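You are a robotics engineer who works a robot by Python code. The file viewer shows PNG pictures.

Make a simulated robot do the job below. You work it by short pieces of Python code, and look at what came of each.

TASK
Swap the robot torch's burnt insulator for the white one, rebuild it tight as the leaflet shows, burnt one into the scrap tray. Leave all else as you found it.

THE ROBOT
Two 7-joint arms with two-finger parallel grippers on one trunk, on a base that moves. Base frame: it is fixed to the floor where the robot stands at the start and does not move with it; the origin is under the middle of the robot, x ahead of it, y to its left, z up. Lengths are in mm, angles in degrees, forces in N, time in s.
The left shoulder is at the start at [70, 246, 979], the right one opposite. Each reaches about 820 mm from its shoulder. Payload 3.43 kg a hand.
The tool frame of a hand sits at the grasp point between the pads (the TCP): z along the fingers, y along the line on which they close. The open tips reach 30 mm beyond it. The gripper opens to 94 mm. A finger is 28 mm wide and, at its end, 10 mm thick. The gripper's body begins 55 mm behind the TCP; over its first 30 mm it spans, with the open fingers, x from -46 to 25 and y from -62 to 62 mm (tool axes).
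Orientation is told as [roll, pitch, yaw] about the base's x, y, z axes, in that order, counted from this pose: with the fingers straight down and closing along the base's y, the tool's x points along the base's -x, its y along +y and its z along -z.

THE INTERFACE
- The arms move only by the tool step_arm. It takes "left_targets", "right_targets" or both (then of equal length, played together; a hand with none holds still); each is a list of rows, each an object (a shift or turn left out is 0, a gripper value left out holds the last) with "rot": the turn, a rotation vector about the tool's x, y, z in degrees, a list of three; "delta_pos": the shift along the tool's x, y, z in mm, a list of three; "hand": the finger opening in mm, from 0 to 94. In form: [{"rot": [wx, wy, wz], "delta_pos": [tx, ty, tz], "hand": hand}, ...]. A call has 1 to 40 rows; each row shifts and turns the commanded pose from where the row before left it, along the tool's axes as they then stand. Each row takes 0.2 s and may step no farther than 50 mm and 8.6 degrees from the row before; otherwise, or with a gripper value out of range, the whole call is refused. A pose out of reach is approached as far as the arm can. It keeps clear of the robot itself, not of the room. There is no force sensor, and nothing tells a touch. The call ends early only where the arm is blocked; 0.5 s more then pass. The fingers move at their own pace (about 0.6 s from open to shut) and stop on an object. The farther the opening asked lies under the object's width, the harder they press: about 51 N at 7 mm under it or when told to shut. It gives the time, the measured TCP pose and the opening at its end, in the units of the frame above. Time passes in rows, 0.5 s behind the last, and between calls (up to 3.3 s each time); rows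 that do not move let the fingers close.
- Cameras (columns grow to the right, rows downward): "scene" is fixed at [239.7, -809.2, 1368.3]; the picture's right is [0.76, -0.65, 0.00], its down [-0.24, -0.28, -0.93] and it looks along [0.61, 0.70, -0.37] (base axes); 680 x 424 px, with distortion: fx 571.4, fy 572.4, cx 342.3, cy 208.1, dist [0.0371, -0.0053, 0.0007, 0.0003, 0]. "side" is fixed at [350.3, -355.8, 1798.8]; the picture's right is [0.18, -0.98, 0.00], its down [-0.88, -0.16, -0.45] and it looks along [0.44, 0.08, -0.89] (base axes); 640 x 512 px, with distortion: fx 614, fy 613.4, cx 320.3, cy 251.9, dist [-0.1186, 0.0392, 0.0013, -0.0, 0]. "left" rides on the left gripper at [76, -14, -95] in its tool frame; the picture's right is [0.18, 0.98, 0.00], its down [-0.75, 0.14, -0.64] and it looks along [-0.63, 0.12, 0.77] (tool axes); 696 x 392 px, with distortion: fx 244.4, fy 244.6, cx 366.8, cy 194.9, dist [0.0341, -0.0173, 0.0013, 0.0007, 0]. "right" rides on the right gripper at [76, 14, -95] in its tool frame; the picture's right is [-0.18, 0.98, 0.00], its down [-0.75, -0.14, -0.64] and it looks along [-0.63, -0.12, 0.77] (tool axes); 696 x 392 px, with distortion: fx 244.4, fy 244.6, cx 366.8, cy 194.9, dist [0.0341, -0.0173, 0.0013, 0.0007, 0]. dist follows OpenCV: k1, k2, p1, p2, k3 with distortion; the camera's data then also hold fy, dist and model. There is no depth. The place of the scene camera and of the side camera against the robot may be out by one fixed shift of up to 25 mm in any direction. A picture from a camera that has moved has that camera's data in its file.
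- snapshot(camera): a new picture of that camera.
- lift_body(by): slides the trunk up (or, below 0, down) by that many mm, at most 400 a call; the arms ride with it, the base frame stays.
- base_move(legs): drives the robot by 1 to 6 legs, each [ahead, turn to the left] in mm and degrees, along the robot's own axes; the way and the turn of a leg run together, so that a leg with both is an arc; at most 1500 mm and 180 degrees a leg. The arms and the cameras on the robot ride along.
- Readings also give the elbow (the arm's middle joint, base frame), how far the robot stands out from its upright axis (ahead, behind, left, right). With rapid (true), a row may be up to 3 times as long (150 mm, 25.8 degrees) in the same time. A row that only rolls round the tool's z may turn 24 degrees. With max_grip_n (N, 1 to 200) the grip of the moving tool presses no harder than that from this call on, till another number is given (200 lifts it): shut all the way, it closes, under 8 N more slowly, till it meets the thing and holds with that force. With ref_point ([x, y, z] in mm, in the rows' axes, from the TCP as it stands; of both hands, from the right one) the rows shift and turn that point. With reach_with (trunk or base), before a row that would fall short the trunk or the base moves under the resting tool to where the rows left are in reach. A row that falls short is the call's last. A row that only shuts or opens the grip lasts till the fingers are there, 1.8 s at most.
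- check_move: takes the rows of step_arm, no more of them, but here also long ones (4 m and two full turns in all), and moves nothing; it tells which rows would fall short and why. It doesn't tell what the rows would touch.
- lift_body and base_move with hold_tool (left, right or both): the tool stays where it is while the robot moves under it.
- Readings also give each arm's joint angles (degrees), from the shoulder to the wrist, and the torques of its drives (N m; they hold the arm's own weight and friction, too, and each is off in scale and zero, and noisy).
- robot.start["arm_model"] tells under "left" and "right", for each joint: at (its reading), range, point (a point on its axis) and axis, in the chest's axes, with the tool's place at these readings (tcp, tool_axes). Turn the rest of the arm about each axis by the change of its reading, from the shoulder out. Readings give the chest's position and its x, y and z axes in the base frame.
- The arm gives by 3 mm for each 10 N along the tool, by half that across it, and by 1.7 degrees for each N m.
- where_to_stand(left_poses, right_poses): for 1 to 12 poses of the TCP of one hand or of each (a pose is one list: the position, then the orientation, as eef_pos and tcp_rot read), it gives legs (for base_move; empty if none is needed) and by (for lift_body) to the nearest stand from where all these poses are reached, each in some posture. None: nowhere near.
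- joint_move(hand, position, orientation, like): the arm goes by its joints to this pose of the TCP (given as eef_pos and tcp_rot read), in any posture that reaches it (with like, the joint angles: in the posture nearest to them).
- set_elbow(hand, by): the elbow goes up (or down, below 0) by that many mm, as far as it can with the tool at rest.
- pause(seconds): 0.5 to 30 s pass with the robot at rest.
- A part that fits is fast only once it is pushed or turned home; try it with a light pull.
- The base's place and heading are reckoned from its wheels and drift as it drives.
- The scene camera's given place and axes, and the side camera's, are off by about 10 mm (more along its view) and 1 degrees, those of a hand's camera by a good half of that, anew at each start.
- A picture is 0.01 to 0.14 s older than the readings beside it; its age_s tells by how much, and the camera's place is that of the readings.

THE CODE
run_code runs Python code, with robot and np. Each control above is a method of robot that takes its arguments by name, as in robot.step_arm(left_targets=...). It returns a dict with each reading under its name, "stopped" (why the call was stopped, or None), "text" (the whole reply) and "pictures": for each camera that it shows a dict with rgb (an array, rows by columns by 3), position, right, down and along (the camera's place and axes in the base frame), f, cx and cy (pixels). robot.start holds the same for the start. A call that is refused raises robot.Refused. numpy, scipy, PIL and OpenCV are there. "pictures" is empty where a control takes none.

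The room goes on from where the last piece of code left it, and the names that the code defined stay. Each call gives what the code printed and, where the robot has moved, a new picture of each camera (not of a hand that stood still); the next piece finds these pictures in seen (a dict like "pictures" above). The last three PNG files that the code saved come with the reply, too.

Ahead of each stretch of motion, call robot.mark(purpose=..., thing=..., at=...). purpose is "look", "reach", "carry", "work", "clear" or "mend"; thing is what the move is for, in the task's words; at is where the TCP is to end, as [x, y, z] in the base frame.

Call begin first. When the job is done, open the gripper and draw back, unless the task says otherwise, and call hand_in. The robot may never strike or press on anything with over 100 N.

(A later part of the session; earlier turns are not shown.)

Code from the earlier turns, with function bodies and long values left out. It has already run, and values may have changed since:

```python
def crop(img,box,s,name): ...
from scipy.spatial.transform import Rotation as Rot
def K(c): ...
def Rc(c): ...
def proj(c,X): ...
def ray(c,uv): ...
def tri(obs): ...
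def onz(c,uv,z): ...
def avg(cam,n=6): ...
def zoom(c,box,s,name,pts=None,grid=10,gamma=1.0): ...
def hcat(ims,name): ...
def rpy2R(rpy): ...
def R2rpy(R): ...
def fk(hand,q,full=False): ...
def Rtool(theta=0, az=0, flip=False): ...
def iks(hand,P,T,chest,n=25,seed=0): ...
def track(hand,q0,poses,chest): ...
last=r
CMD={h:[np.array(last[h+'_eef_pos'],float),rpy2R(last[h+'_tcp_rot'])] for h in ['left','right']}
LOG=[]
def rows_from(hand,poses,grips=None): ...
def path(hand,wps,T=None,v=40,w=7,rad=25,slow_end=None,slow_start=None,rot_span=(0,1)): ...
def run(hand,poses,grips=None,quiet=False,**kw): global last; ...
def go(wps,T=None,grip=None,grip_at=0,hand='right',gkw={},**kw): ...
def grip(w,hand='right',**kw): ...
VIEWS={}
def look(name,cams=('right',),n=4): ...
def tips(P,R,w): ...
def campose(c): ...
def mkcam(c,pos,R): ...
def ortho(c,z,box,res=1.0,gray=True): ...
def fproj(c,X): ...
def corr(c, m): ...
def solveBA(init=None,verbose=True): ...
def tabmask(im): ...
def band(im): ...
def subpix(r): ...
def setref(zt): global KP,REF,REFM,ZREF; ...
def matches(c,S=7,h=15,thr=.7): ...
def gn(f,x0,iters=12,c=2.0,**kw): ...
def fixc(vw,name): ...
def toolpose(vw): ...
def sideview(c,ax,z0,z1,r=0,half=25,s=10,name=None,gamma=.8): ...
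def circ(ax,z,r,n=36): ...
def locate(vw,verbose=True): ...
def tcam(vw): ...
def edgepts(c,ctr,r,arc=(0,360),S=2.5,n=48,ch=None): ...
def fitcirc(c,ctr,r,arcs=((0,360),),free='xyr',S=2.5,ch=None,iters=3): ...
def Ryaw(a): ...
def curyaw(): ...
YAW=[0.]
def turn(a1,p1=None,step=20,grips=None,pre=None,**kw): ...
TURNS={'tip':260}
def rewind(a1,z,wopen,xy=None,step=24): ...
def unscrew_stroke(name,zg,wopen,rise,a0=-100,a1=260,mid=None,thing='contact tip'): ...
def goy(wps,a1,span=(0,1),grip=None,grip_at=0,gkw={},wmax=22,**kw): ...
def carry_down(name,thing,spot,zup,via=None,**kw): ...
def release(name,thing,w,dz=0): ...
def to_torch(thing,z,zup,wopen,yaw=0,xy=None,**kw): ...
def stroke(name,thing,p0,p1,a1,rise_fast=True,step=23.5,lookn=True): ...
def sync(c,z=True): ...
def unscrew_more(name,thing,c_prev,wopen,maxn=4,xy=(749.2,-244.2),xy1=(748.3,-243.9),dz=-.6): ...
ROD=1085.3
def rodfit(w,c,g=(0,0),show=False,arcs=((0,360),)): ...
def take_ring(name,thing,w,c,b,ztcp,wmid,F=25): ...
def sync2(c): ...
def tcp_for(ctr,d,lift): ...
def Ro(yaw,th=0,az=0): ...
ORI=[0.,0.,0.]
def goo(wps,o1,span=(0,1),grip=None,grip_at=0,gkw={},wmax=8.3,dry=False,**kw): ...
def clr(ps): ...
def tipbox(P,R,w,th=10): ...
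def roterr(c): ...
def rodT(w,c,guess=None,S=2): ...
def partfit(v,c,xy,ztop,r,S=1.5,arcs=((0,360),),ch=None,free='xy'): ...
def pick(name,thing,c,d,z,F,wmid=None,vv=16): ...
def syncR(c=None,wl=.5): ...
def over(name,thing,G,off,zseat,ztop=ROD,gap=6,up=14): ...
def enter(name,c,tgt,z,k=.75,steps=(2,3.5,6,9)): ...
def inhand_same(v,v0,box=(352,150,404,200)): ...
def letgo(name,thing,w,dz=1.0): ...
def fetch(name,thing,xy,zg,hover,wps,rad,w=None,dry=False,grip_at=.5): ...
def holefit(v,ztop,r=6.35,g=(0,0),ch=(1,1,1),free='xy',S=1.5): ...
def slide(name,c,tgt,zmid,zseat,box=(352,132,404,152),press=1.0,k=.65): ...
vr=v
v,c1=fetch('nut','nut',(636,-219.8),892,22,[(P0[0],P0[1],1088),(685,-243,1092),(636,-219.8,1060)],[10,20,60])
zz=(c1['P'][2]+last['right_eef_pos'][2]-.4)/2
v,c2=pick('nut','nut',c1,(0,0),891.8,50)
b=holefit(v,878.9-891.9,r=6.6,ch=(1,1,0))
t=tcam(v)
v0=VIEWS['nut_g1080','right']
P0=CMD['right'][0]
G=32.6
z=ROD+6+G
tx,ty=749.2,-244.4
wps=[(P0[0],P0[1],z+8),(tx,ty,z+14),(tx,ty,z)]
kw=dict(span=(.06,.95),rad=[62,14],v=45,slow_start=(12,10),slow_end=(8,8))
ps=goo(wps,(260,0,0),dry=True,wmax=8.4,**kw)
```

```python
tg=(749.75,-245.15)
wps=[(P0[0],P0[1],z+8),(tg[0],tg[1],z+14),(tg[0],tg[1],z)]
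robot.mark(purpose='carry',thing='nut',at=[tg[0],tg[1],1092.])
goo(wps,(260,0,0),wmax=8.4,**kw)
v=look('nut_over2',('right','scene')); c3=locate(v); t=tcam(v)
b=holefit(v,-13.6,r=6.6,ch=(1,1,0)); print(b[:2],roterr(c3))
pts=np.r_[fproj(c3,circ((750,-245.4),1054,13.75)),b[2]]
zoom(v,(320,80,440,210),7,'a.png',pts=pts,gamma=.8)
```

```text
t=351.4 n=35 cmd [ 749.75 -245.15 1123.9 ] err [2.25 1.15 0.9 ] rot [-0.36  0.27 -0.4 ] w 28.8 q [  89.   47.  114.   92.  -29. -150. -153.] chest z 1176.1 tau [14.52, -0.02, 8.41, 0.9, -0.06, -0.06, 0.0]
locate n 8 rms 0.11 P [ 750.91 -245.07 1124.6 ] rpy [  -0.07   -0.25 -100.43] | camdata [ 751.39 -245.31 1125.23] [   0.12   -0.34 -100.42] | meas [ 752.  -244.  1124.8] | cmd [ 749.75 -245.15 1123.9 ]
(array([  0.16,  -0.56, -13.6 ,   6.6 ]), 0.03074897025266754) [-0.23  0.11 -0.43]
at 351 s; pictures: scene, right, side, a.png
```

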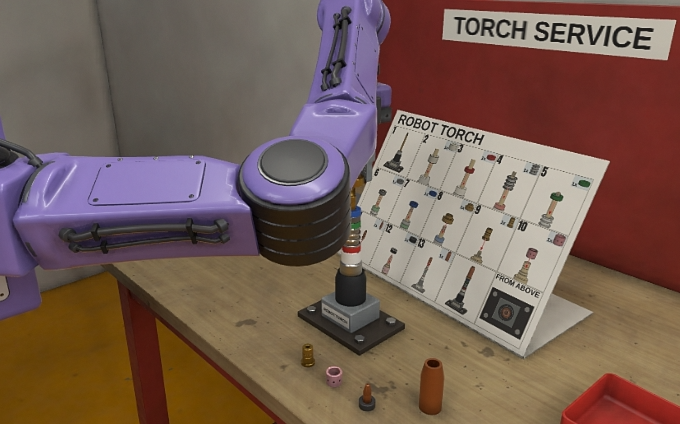

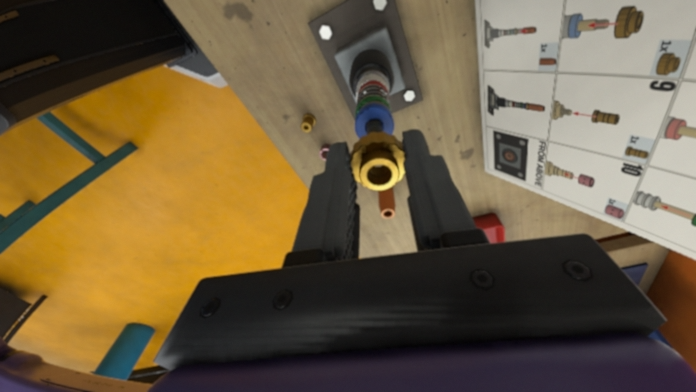

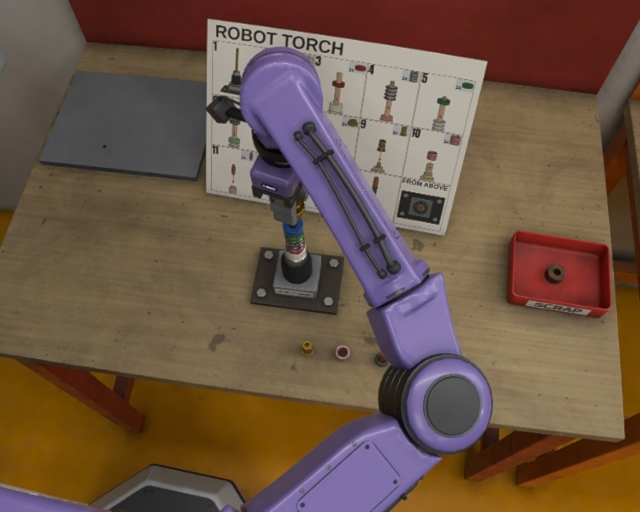

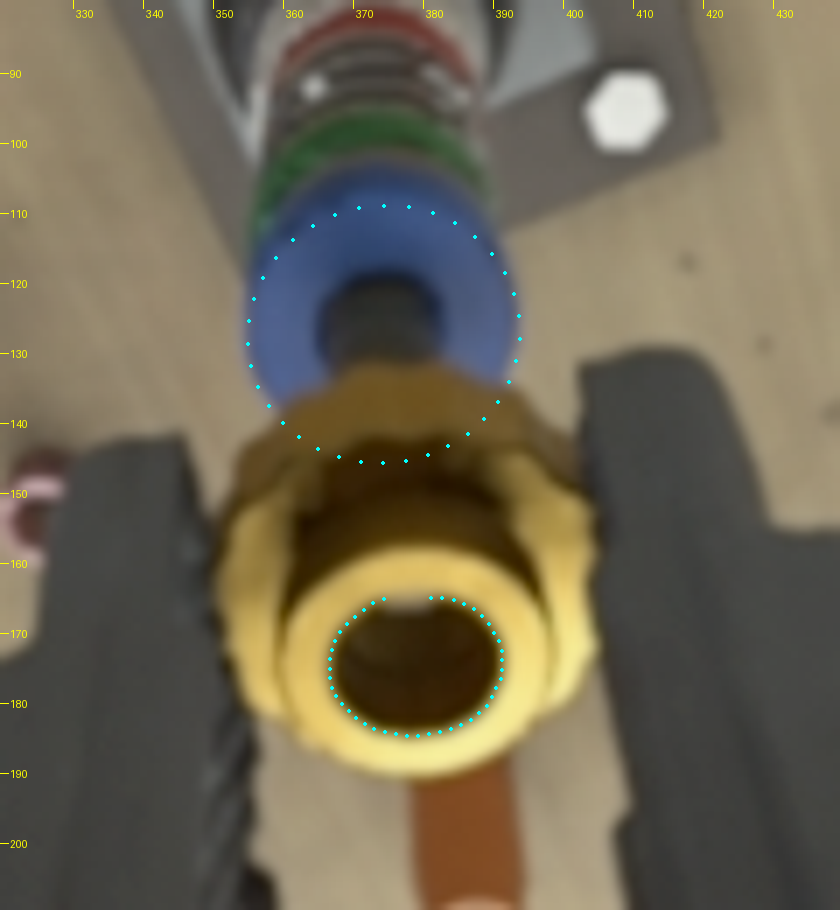

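```python
print([j['range'] for j in robot.start['arm_model']['right']['joints']] if 'joints' in robot.start['arm_model']['right'] else robot.start['arm_model']['right'].keys())
for i in (67,69,71,79): print(np.round(LOG[i]['r']['right_joint angles']))
tg=(749.8,-245.1)
v,c4=enter('nut',c3,tg,1075+32.5,k=.7)
t=tcam(v); b=holefit(v,-13.4,r=6.6,ch=(1,1,0)); print(b[:2],roterr(c4))
pts=np.r_[fproj(c4,circ((750,-245.4),1054,13.75)),fproj(c4,circ((750,-245.4),ROD,4.2))]
zoom(v,(320,80,440,210),7,'a.png',pts=pts,gamma=.7)
```

```text
dict_keys(['at', 'range', 'point', 'axis', 'slides', 'tcp', 'tool_axes'])
[  82.   48.  117.   95.  -36. -145. -157.]
[140.  37.  38.  94. -26. -89. 161.]
[  84.   48.  115.   94.  -36. -144. -157.]
[  85.   48.  114.   94.  -36. -143. -158.]
sync [1.16 0.08 0.7 ]
t=353.0 n=5 cmd [ 750.13 -245.09 1107.5 ] err [2.17 1.39 0.1 ] rot [-0.28  0.15  0.1 ] w 28.8 q [  86.   47.  115.   93.  -32. -148. -155.] chest z 1176.1 tau [14.4, 1.34, 8.3, 1.02, -0.1, -0.07, -0.05]
locate n 8 rms 0.13 P [ 750.41 -244.97 1106.71] rpy [ -0.08  -0.27 -99.94] | camdata [ 750.45 -244.65 1106.45] [  0.06  -0.35 -99.89] | meas [ 752.3 -243.7 1107.6] | cmd [ 750.13 -245.09 1107.5 ]
off [0.61 0.13]
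(array([  0.23,  -0.21, -13.4 ,   6.6 ]), 0.11728580279715528) [-0.25  0.12  0.06]
at 353 s; pictures: scene, right, side, a.png
```

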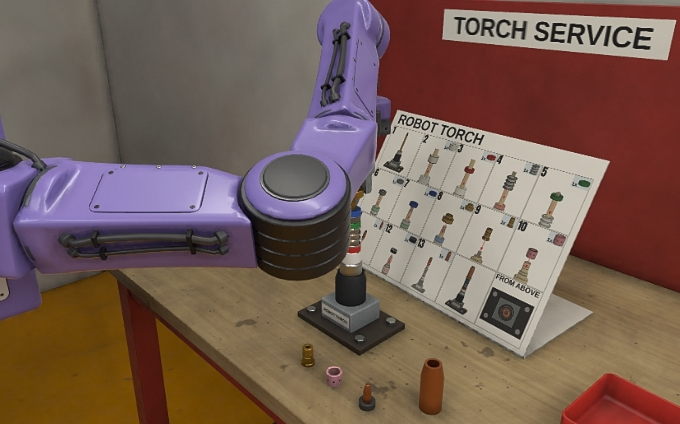

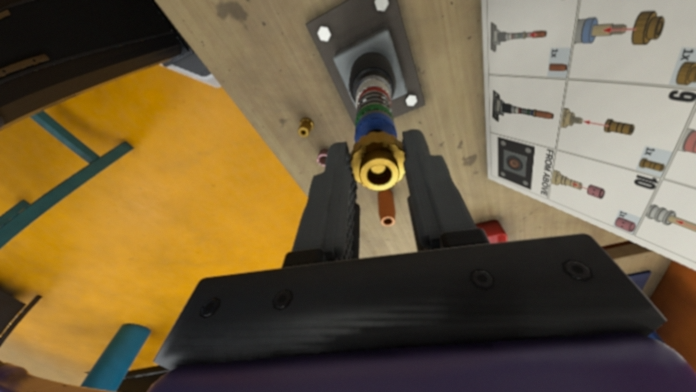

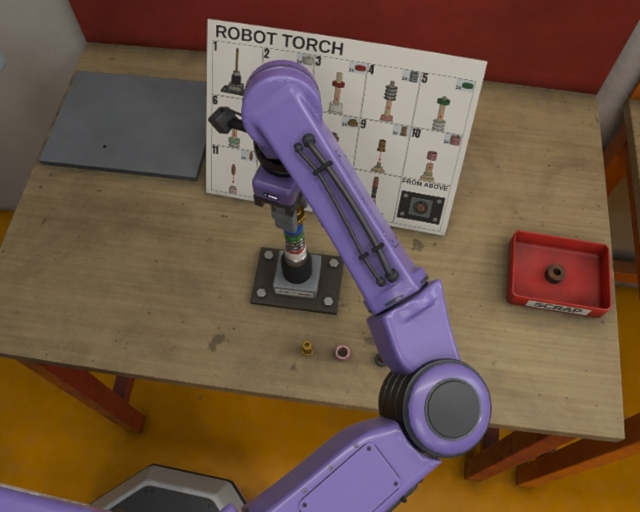

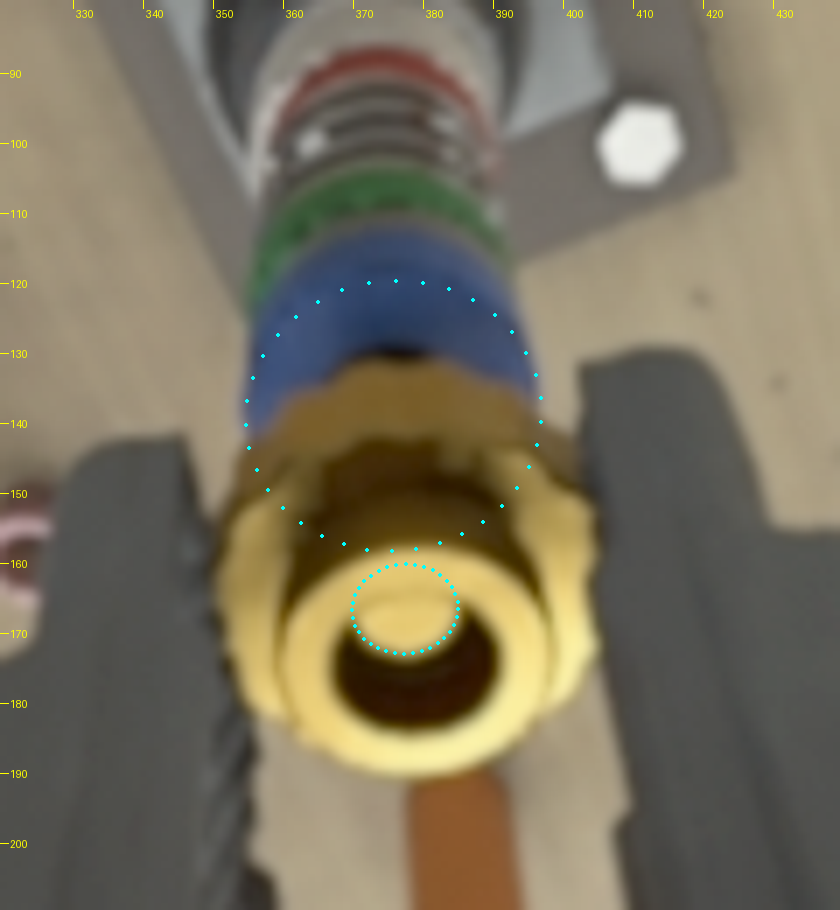

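```python
sync(c4); P0=CMD['right'][0].copy(); p=P0[:2]+.6*(np.array(tg)-P0[:2]); R=CMD['right'][1]
run('right',[(np.r_[p,zz],R) for zz in (1105.5,1102,1098.5,1095,1092,1090)])
v=look('nut_touch',('right','scene')); c5=locate(v); t=tcam(v)
b=holefit(v,-13.4,r=6.6,ch=(1,1,0)); br=rodfit(v,c5); print(b[:2],br[:2],roterr(c5),'lag',c5['P'][2]-1090)
hcat([zoom(v,(320,100,440,230),6,None,gamma=.8),zoom(VIEWS['nut_s2','right'],(320,100,440,230),6,None,gamma=.8)],'a.png')
```

```text
sync [ 0.27  0.12 -0.79]
t=354.5 n=6 cmd [ 750.04 -245.05 1090.  ] err [0.16 2.55 4.2 ] rot [-0.2   0.03  0.  ] w 28.8 q [  83.   47.  117.   94.  -35. -146. -157.] chest z 1177.3 tau [11.23, 1.41, 5.2, 0.76, 0.16, -0.33, -0.03]
locate n 9 rms 0.15 P [ 750.12 -243.74 1093.59] rpy [  0.06  -0.25 -99.95] | camdata [ 750.9  -244.24 1094.15] [  0.17  -0.22 -99.95] | meas [ 750.2 -242.5 1094.2] | cmd [ 750.04 -245.05 1090.  ]
(array([  0.19,  -0.44, -13.4 ,   6.6 ]), 0.06080860922860509) (array([ 0.18, -1.35, -8.29,  4.2 ]), 0.06568308908912135) [-0.26 -0.02  0.05] lag 3.594358153896337
at 355 s; pictures: scene, right, side, a.png
```

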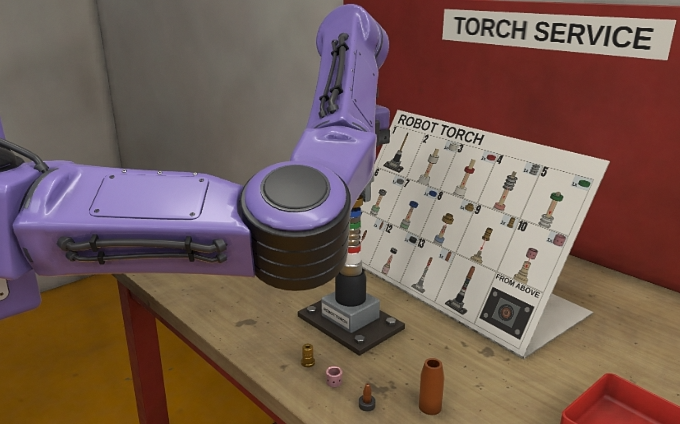

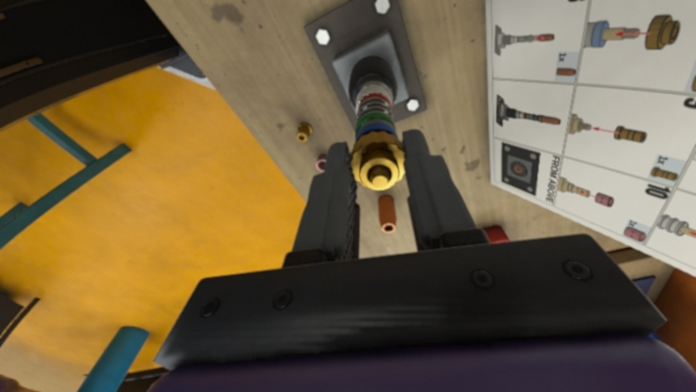

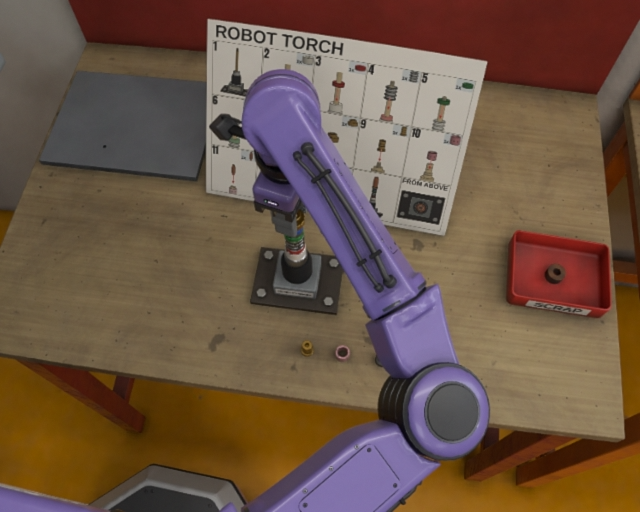

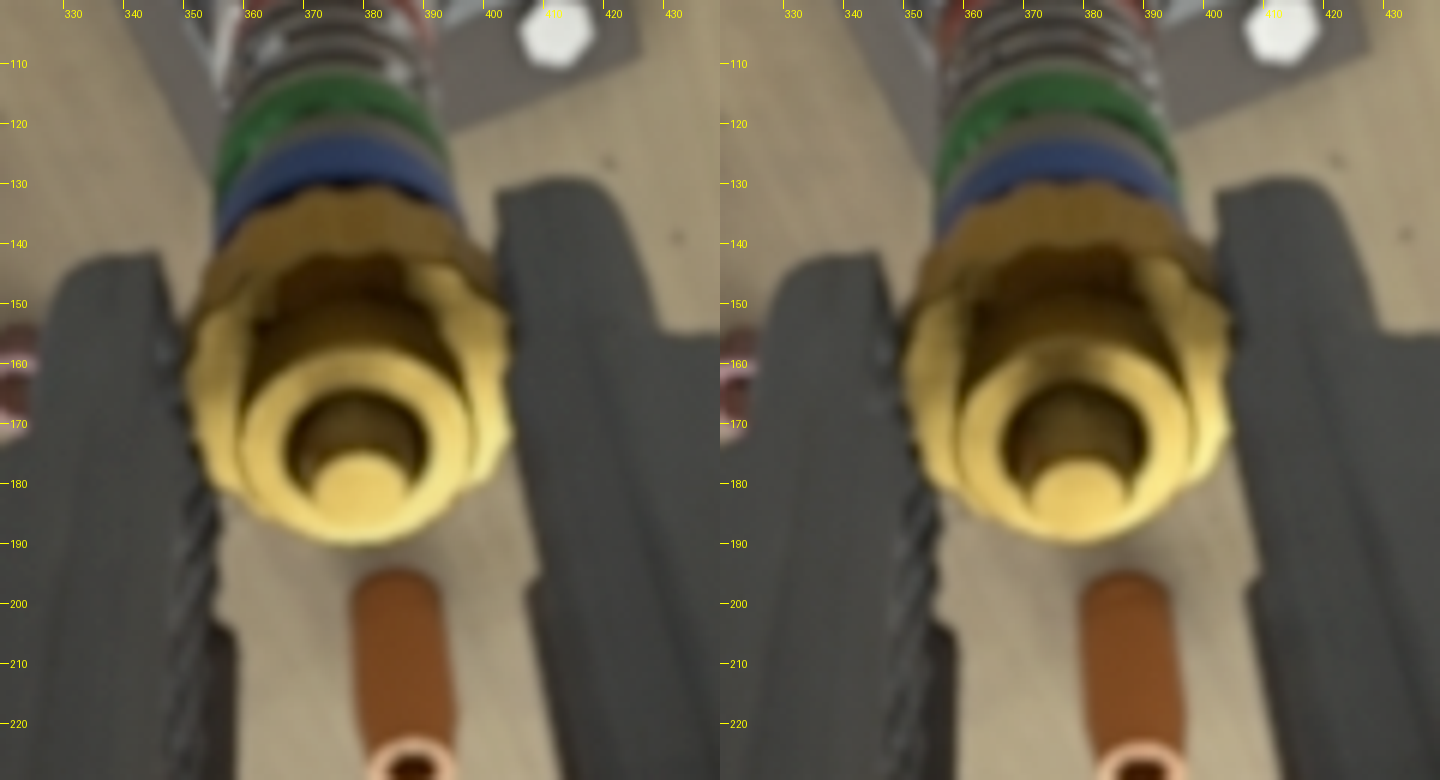

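```python
def screw(name,thing,a1,dz,dxy=(0,0),step=23.5,tag=None):
    a0=YAW[0]; p0=CMD['right'][0].copy(); p1=p0+[dxy[0],dxy[1],dz]
    robot.mark(purpose='work',thing=thing,at=[float(a) for a in p1])
    n=int(np.ceil(abs(a1-a0)/step)); ps=[]
    for t in np.linspace(0,1,n+1)[1:]:
        p=p0+(p1-p0)*t; p[:2]=p0[:2]+(p1-p0)[:2]*min(1,t*n/3); ps.append((p,Ryaw(a0+(a1-a0)*t)))
    run('right',ps); YAW[0]=a1; ORI[0]=a1; TURNS[name+'_on']=TURNS.get(name+'_on',0)+a1-a0
    k=len([1 for n in VIEWS if n[0].startswith(name+'_on') and n[1]=='right'])
    v=look(f'{name}_on{k}',('right','scene')); c=locate(v); print('turned',TURNS[name+'_on'],'lag',c['P'][2]-p1[2],'roterr',roterr(c)); return v,c
v,c6=screw('nut','nut',-100,-1.6,dxy=(0,-.5))
b=holefit(v,-13.4,r=6.6,ch=(1,1,0)); br=rodfit(v,c6); print(b[:2],br[:2])
hcat([zoom(v,(320,100,440,230),6,None,gamma=.8),zoom(VIEWS['nut_touch','right'],(320,100,440,230),6,None,gamma=.8)],'a.png')
```

```text
t=358.4 n=16 cmd [ 750.04 -245.55 1088.4 ] err [-0.24  2.05  3.9 ] rot [-0.08  0.12  0.4 ] w 28.8 q [141.  36.  38.  94. -25. -89. 159.] chest z 1175.8 tau [10.34, -3.18, 3.77, -2.52, -0.07, -0.11, 0.04]
locate n 7 rms 0.14 P [ 750.75 -243.81 1091.99] rpy [ -0.12  -0.25 -99.21] | camdata [ 750.9  -244.3  1091.55] [  0.1   -0.21 -99.55] | meas [ 749.8 -243.5 1092.3] | cmd [ 750.04 -245.55 1088.4 ]
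turned -360.0 lag 3.58940165179024 roterr [-0.23  0.16  0.79]
(array([  0.15,  -0.53, -13.4 ,   6.6 ]), 0.062328242917809806) (array([-0.27, -1.51, -6.69,  4.2 ]), 0.10086919669167572)
at 358 s; pictures: scene, side, a.png
```

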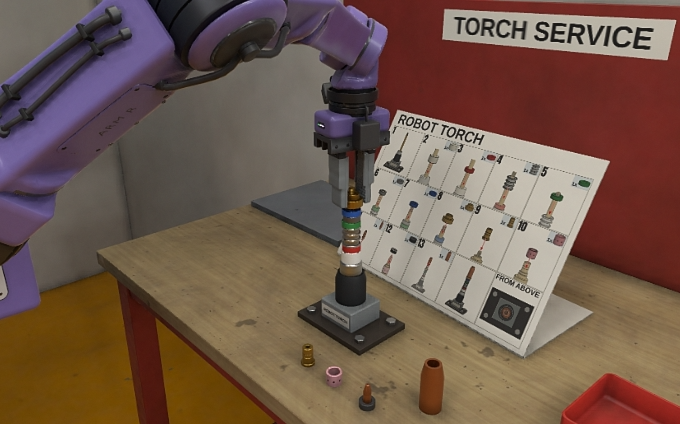

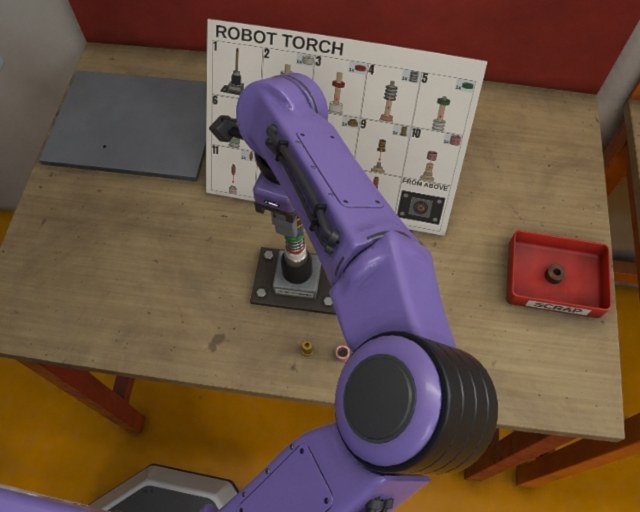

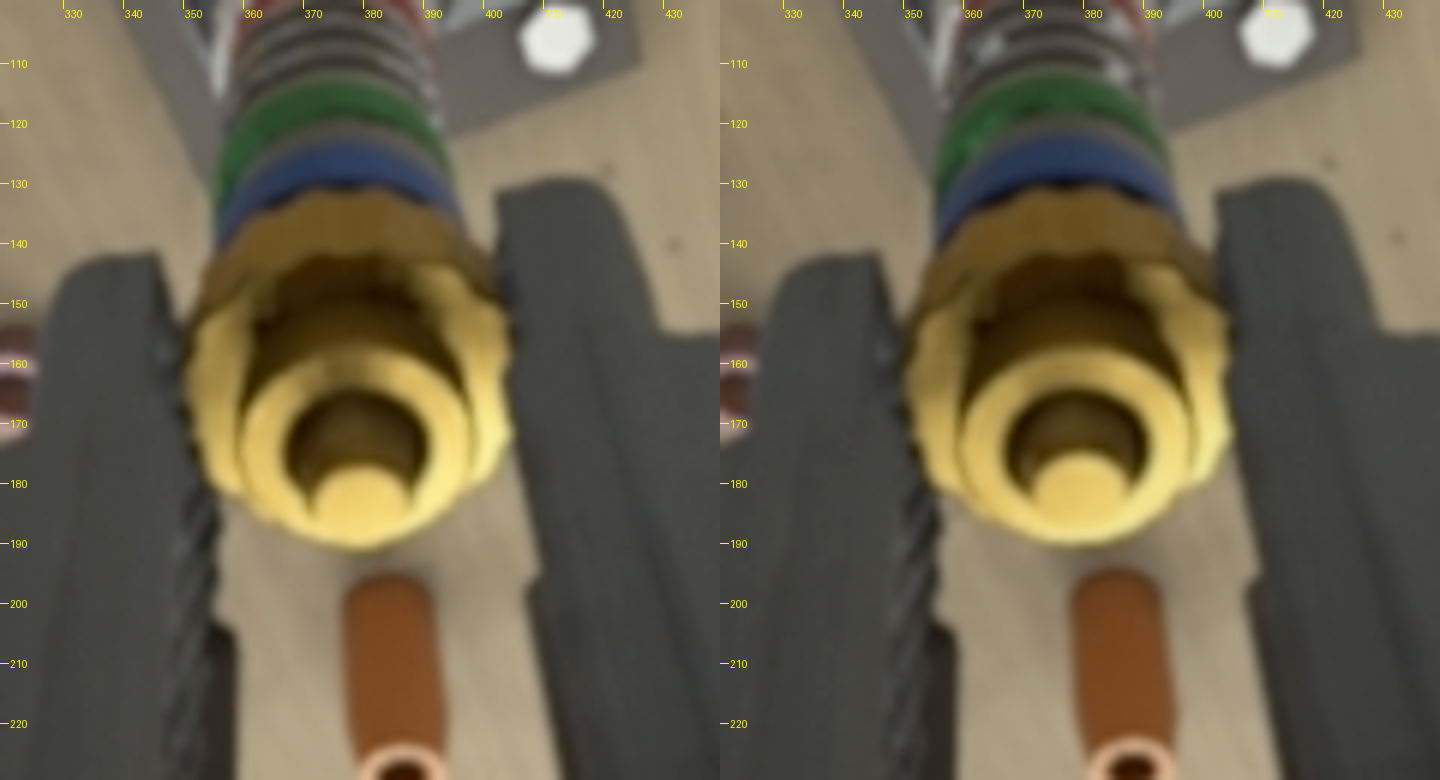

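```python
def rewind2(name,thing,wopen,dz,a1=260):
    p=CMD['right'][0]+[0,0,dz]; robot.mark(purpose='work',thing=thing,at=[float(a) for a in p])
    a0=YAW[0]; n=int(np.ceil(abs(a1-a0)/23.9))
    ps=[(p,Ryaw(a0))]*2+[(p,Ryaw(a0+(a1-a0)*t)) for t in np.linspace(0,1,n+1)[1:]]
    run('right',ps,[wopen]+[None]*(len(ps)-1)); YAW[0]=a1; ORI[0]=a1
    v=look(name+'_rw'); c=locate(v); return v,c
def regrip(c,d,z,F=50):
    sync(c); P0=CMD['right'][0]; p=np.array([P0[0]+d[0],P0[1]+d[1],z])
    run('right',[(p,CMD['right'][1])]*2,[None,0],max_grip_n=F)
v,c7=rewind2('nut','nut',42,3.2)
br=rodfit(v,c7); b=holefit(v,1073+5.2-c7['P'][2],r=6.6,g=br[0][:2],ch=(1,1,0)); print(br[:2],b[:2],roterr(c7))
zoom(v,(320,100,440,230),6,'a.png',pts=np.r_[br[2],b[2]],gamma=.8)
```

```text
t=362.7 n=18 cmd [ 750.04 -245.55 1091.6 ] err [ 0.66  0.85 -0.4 ] rot [-0.41 -0.03 -0.2 ] w 41.8 q [  87.   49.  110.   95.  -38. -139. -162.] chest z 1179.0 tau [13.98, 1.08, 8.51, 0.83, -0.08, -0.05, -0.05]
locate n 7 rms 0.13 P [ 748.98 -244.77 1091.42] rpy [   0.23   -0.36 -100.11] | camdata [ 749.45 -245.17 1090.88] [   0.33   -0.35 -100.01] | meas [ 750.7 -244.7 1091.2] | cmd [ 750.04 -245.55 1091.6 ]
(array([ 0.75, -0.4 , -6.12,  4.2 ]), 0.10247389481474656) (array([  0.84,   0.5 , -13.22,   6.6 ]), 0.01807711808421919) [-0.39 -0.16 -0.11]
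at 363 s; pictures: scene, right, side, a.png
```

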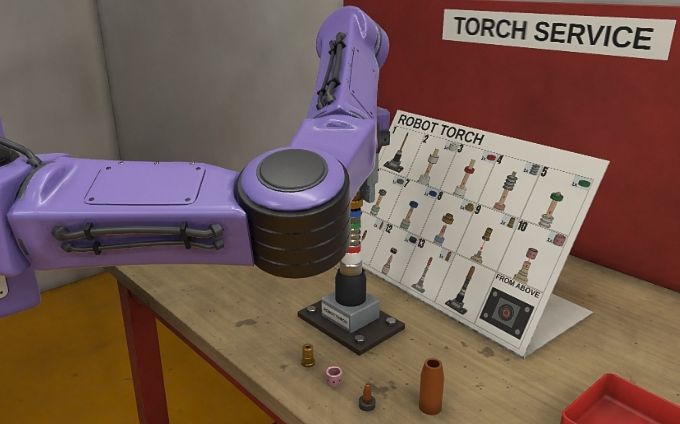

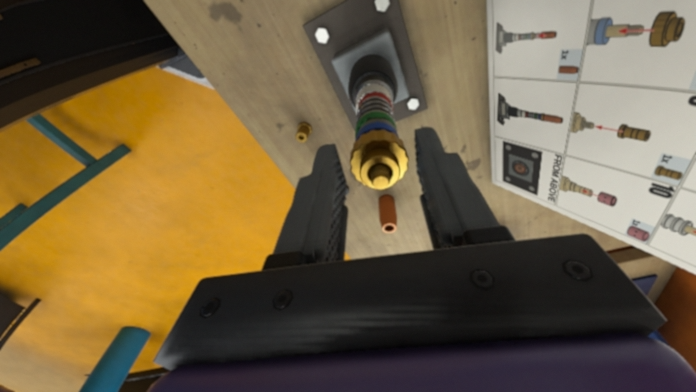

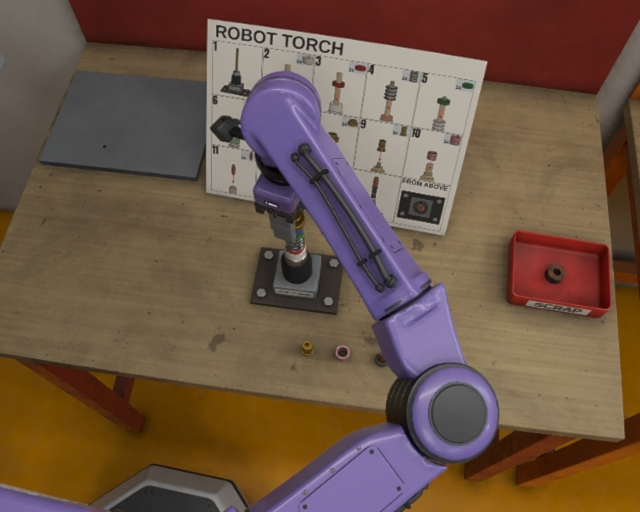

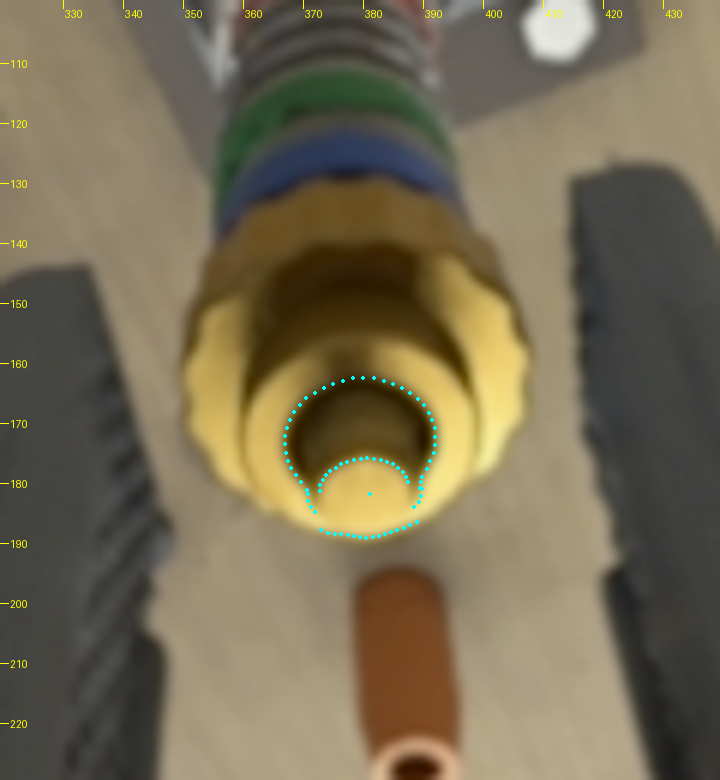

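```python
def nuth(v,c=None):
    c=c or locate(v,False); br=rodfit(v,c); t=tcam(v); best=None
    for z0 in np.arange(1071,1080,1.):
        try: b=fitcirc(t,(br[0][0],br[0][1],z0-c['P'][2]),6.6,arcs=((-20,180),) if abs((R2rpy(v['cmd'][1])[2]+100+180)%360-180)<30 else ((0,360),),free='z',S=1.5,ch=[1,1,0])
        except Exception: continue
        s=b[1]*(48/len(b[2]))**3
        if best is None or s<best[0]: best=(s,b)
    return round(best[1][0][2]+c['P'][2],2),round(best[1][1],2)
for n in ['nut_open','nut_g1','nut_g360','nut_g720','nut_g1080','nut_touch','nut_on0','nut_rw']: print(n,nuth(VIEWS[n,'right']))
regrip(c7,(.6,-.2),1091.2)
v,c6=screw('nut','nut',-100,-2.6); print(nuth(v,c6))
```

```text
nut_open (np.float64(1071.18), 0.05)
nut_g1 (np.float64(1071.28), 0.11)
nut_g360 (np.float64(1073.0), 0.16)
nut_g720 (np.float64(1075.05), 0.05)
nut_g1080 (np.float64(1076.59), 0.1)
nut_touch (np.float64(1078.7), 0.17)
nut_on0 (np.float64(1076.72), 0.11)
nut_rw (np.float64(1076.74), 0.11)
sync [-1.07  0.78 -0.18]
t=363.4 n=2 cmd [ 749.58 -244.97 1091.2 ] err [ 0.62 -0.43  0.8 ] rot [-0.2   0.04 -0.2 ] w 28.7 q [  87.   49.  110.   95.  -38. -139. -162.] chest z 1179.0 tau [14.02, 0.28, 8.19, 0.17, -0.08, -0.17, -0.02]
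t=367.3 n=16 cmd [ 749.58 -244.97 1088.6 ] err [0.82 0.47 1.9 ] rot [ 0.16 -0.23 -0.3 ] w 28.7 q [144.  34.  33.  95. -22. -86. 157.] chest z 1176.7 tau [12.12, -3.12, 4.64, -3.71, 0.13, -0.12, 0.03]
locate n 8 rms 0.17 P [ 749.9  -245.72 1089.58] rpy [  0.09   0.14 -99.91] | camdata [ 750.34 -245.43 1090.8 ] [   0.31    0.09 -100.25] | meas [ 750.4 -244.5 1090.5] | cmd [ 749.58 -244.97 1088.6 ]
turned -720.0 lag 0.9785767300882071 roterr [ 0.12 -0.11  0.09]
(np.float64(1074.99), 0.05)
at 367 s; pictures: scene, right, side
```

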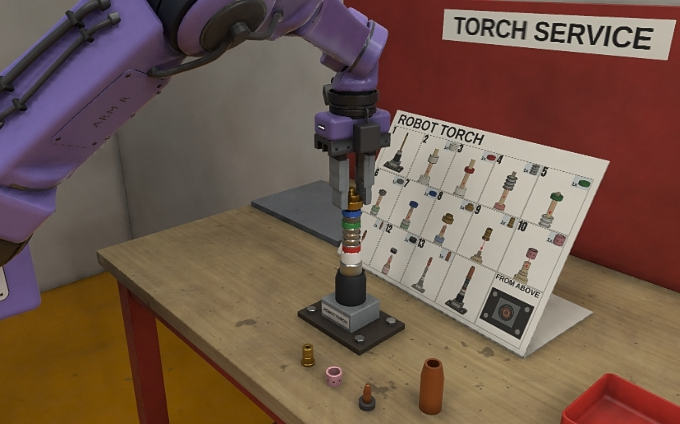

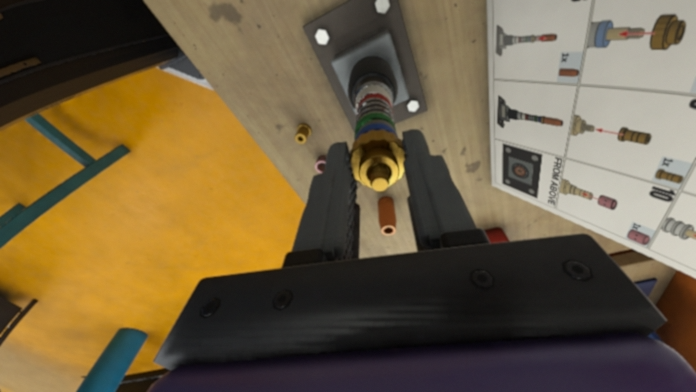

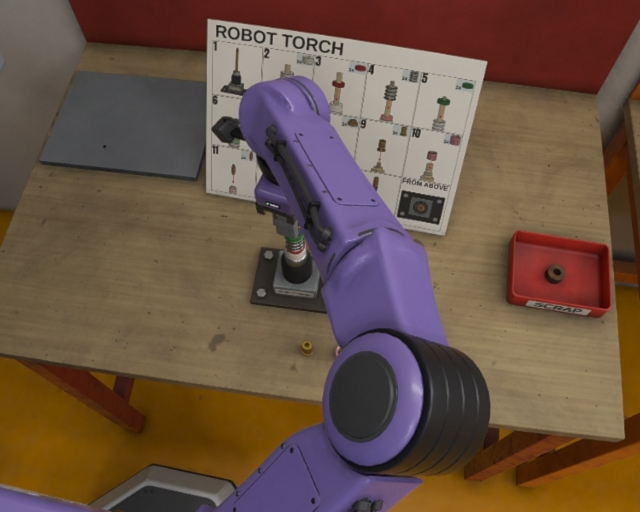

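```python
print(robot.start['arm_model']['right']['range'])
p=CMD['right'][0].copy()
for a1 in (270,280,290,300):
    ps=[(p,Ryaw(a)) for a in np.linspace(-100,a1,18)[1:]]
    print(a1,robot.check_move(right_targets=rows_from('right',ps,None))['text'][:200])
for a1 in (-110,-120,-130,-140):
    ps=[(p,Ryaw(a)) for a in np.linspace(-100,a1,3)[1:]]
    print(a1,robot.check_move(right_targets=rows_from('right',ps,None))['text'][:200])
```

```text
[[-66.0, 170.0], [-23.0, 147.0], [-147.0, 147.0], [2.0, 144.0], [-164.0, 164.0], [-164.0, 164.0], [-172.0, 172.0]]
270 every row is in reach
280 every row is in reach
290 every row is in reach
300 right hand would fall short: row 17 (row 17: joint 6, 7 at its end (1 is at the shoulder); short by 1.0 mm and 9.0 degrees; another posture of the arm reaches the last pose; with reach_with the robot 
-110 every row is in reach
-120 every row is in reach
-130 every row is in reach
-140 every row is in reach
at 367 s; pictures: scene, side
```

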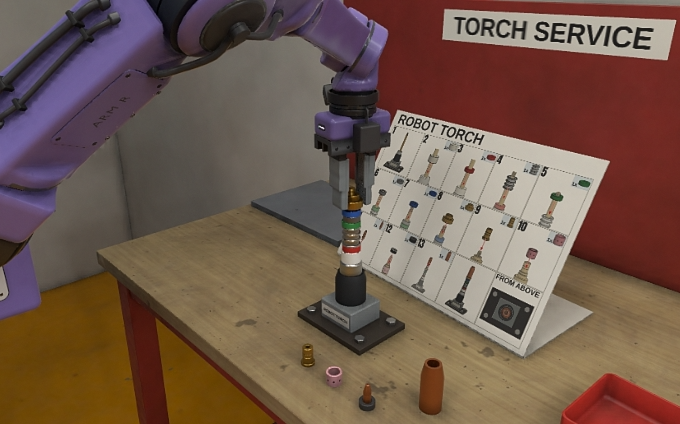

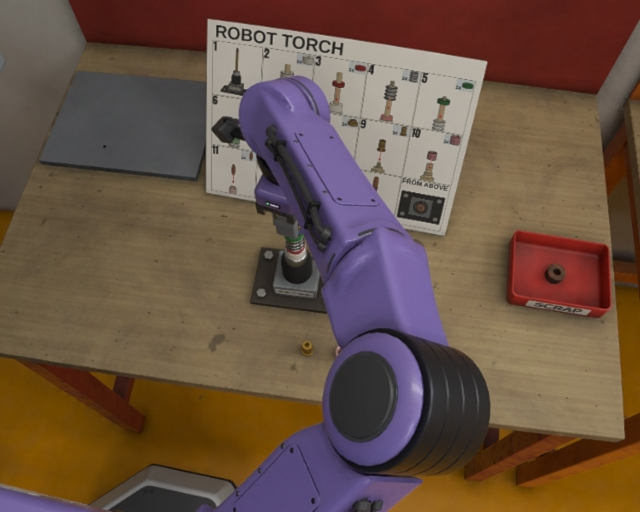

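```python
v,c7=rewind2('nut','nut',42,1.0,a1=270)
br=rodfit(v,c7); print(br[:2],nuth(v,c7),roterr(c7))
assert np.linalg.norm(br[0][:2])<2.5
regrip(c7,(.7*br[0][0],.7*br[0][1]),1089.6)
v,c6=screw('nut','nut',-110,-2.6,step=23.8); print(nuth(v,c6),rodfit(v,c6)[:2])
hcat([zoom(v,(320,100,440,230),6,None,gamma=.8),zoom(VIEWS['nut_g1','right'],(320,100,440,230),6,None,gamma=.8)],'a.png')
```

```text
t=371.5 n=18 cmd [ 749.58 -244.97 1089.6 ] err [ 1.72 -0.43  0.2 ] rot [-0.1 -0.4 -0.2] w 41.8 q [  86.   49.  112.   95.  -38. -140. -170.] chest z 1175.1 tau [14.05, 0.27, 8.33, 0.51, 0.08, -0.21, -0.03]
locate n 10 rms 0.16 P [ 750.06 -245.39 1088.99] rpy [  0.33  -0.07 -90.4 ] | camdata [ 750.73 -246.18 1088.59] [  0.46  -0.07 -90.17] | meas [ 751.3 -245.4 1089.8] | cmd [ 749.58 -244.97 1089.6 ]
(array([ 0.02,  0.07, -3.69,  4.2 ]), 0.08595198449028807) (np.float64(1074.91), 0.07) [-0.07 -0.33 -0.4 ]
sync [ 0.48 -0.42 -0.61]
t=372.3 n=2 cmd [ 750.07 -245.34 1089.6 ] err [1.03 0.04 0.1 ] rot [-0.1 -0.3 -0.2] w 30.4 q [  86.   49.  112.   95.  -37. -140. -170.] chest z 1175.1 tau [15.57, 0.9, 9.1, 0.15, -0.24, -0.33, -0.02]
t=376.2 n=16 cmd [ 750.07 -245.34 1087.  ] err [ 0.43 -0.16 -0.5 ] rot [ 0.   0.  -0.1] w 28.7 q [146.  30.  28.  95. -19. -82. 162.] chest z 1178.6 tau [12.64, -2.91, 4.43, -4.48, -0.1, -0.09, 0.04]
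locate n 15 rms 0.18 P [ 750.15 -245.45 1086.66] rpy [  -0.07   -0.07 -109.71] | camdata [ 750.49 -244.68 1086.79] [   0.2     0.04 -110.  ] | meas [ 750.5 -245.5 1086.5] | cmd [ 750.07 -245.34 1087.  ]
turned -1100.0 lag -0.3418963823253307 roterr [-0.04  0.09  0.29]
(np.float64(1073.18), 0.14) (array([ 0.48,  0.28, -1.36,  4.2 ]), 0.13816195360243055)
at 376 s; pictures: scene, right, side, a.png
```

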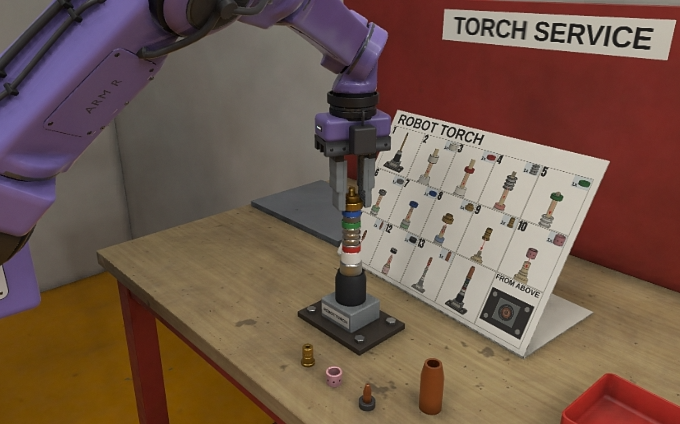

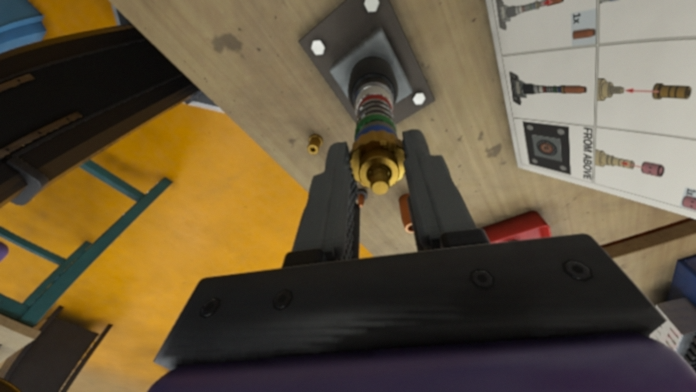

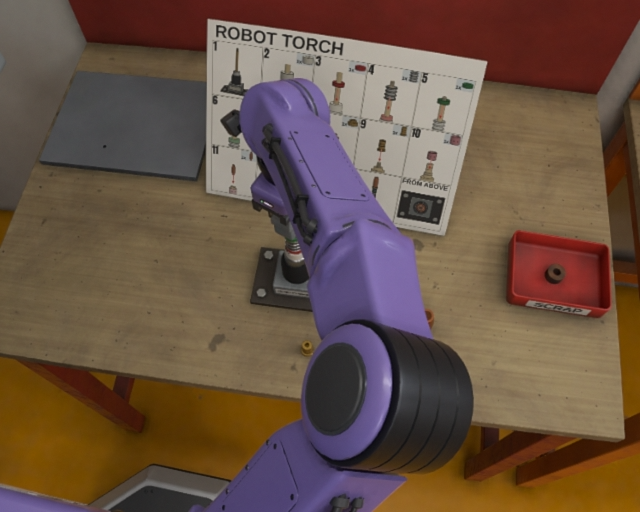

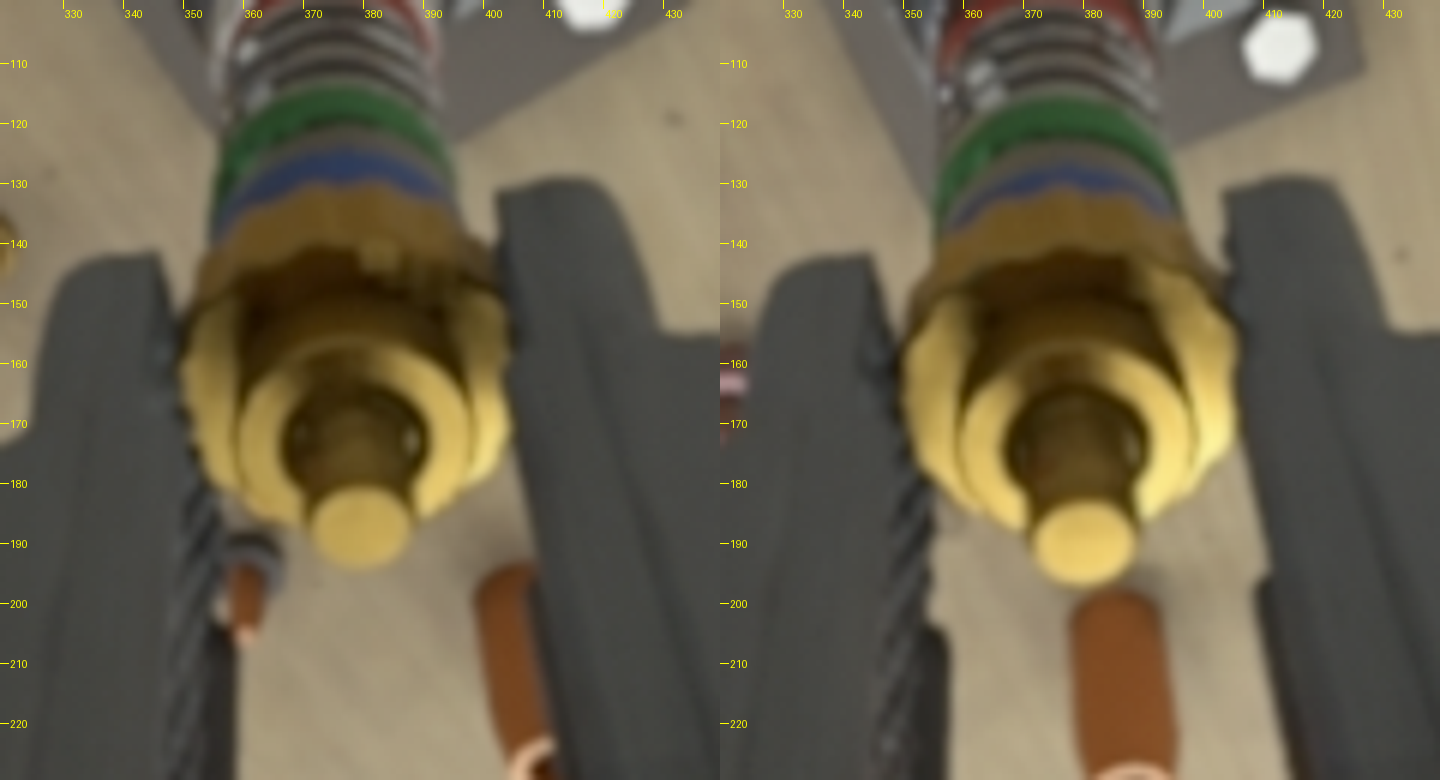

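```python
v,c7=rewind2('nut','nut',42,.8,a1=270)
br=rodfit(v,c7); print(br[:2],nuth(v,c7),roterr(c7))
assert np.linalg.norm(br[0][:2])<2.5
regrip(c7,(.7*br[0][0],.7*br[0][1]),1087.9)
def yawerr(): return Rot.from_matrix(rpy2R(last['right_tcp_rot'])@CMD['right'][1].T).as_rotvec(degrees=True)[2]
def turn_to(name,a1,dz,step=23.8):
    a0=YAW[0]; p0=CMD['right'][0].copy(); n=int(np.ceil(abs(a1-a0)/step))
    run('right',[(p0+[0,0,dz*t],Ryaw(a0+(a1-a0)*t)) for t in np.linspace(0,1,n+1)[1:]]); YAW[0]=a1; ORI[0]=a1; TURNS[name+'_on']+=a1-a0
    return last['right_joint torques'][-1],yawerr()
robot.mark(purpose='work',thing='nut',at=[750,-245.3,1086])
tq,ye=turn_to('nut',-40,-1.9); print(tq,ye)
while abs(tq)<.2 and YAW[0]>-116:
    tq,ye=turn_to('nut',YAW[0]-20,-.1); print(YAW[0],tq,ye)
v=look('nut_t1',('right','scene')); c6=locate(v); print(nuth(v,c6),roterr(c6))
hcat([zoom(v,(320,100,440,230),6,None,gamma=.8),zoom(VIEWS['nut_g1','right'],(320,100,440,230),6,None,gamma=.8)],'a.png')
```

```text
t=380.7 n=18 cmd [ 750.07 -245.34 1087.8 ] err [ 0.63 -0.26  0.1 ] rot [-0.2 -0.4 -0.2] w 41.8 q [  88.   50.  109.   95.  -38. -137. -173.] chest z 1175.6 tau [14.05, 0.14, 8.56, 0.29, -0.06, -0.21, -0.03]
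locate n 9 rms 0.12 P [ 750.31 -245.94 1088.34] rpy [  0.33  -0.1  -90.48] | camdata [ 751.83 -245.79 1088.65] [  0.53  -0.13 -90.11] | meas [ 750.7 -245.6 1087.9] | cmd [ 750.07 -245.34 1087.8 ]
(array([-0.05,  0.7 , -3.04,  4.2 ]), 0.07516908115193388) (np.float64(1072.75), 0.07) [-0.1  -0.33 -0.48]
sync [ 0.23 -0.6   0.54]
t=381.5 n=2 cmd [ 750.27 -245.45 1087.9 ] err [-0.27  0.85 -0.7 ] rot [-0.2 -0.3 -0.2] w 30.8 q [  88.   50.  109.   95.  -38. -137. -173.] chest z 1175.6 tau [13.95, 0.49, 8.1, 1.02, 0.33, 0.09, -0.03]
t=385.0 n=14 cmd [ 750.27 -245.45 1086.  ] err [-0.27  0.15  0.3 ] rot [-0.13 -0.15 -0.1 ] w 30.8 q [136.  41.  45.  95. -30. -93. 105.] chest z 1176.5 tau [12.98, -3.64, 7.05, -3.86, -0.08, -0.26, 0.04]
0.04 -0.09999989846082781
t=385.8 n=1 cmd [ 750.27 -245.45 1085.9 ] err [-0.17  0.15  0.3 ] rot [-0.16 -0.32  0.  ] w 30.8 q [139.  39.  40.  95. -27. -90. 122.] chest z 1176.2 tau [13.74, -3.21, 6.16, -4.28, 0.05, -0.07, 0.04]
-60 0.04 0.0005235987755966877
t=386.6 n=1 cmd [ 750.27 -245.45 1085.8 ] err [-0.17  0.25  0.3 ] rot [-0.18 -0.13  0.  ] w 30.8 q [142.  36.  35.  95. -25. -87. 138.] chest z 1177.2 tau [13.83, -3.08, 5.69, -4.64, 0.03, -0.1, 0.05]
-80 0.05 0.0001745329252045456
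t=387.4 n=1 cmd [ 750.27 -245.45 1085.7 ] err [-0.07  0.25  0.3 ] rot [-0.1   0.02 -0.1 ] w 30.8 q [145.  32.  31.  95. -21. -84. 155.] chest z 1177.1 tau [13.18, -3.16, 5.39, -3.85, 0.43, -0.04, 0.04]
-100 0.04 -0.09999997461520707
t=388.2 n=1 cmd [ 750.27 -245.45 1085.6 ] err [0.03 0.35 0.4 ] rot [-0.19 -0.12  0.7 ] w 30.7 q [149.  24.  22.  95. -13. -78. 165.] chest z 1176.9 tau [12.6, -2.36, 3.84, -4.8, 0.6, 0.01, 0.35]
-120 0.35 0.7001736444537682
locate n 18 rms 0.24 P [ 749.45 -245.42 1085.81] rpy [   0.2    -0.07 -119.12] | camdata [ 750.27 -245.22 1085.88] [   0.41   -0.06 -119.09] | meas [ 750.3 -245.1 1086. ] | cmd [ 750.27 -245.45 1085.6 ]
(np.float64(1071.41), 0.06) [-0.16 -0.14  0.88]
at 388 s; pictures: scene, right, side, a.png
```

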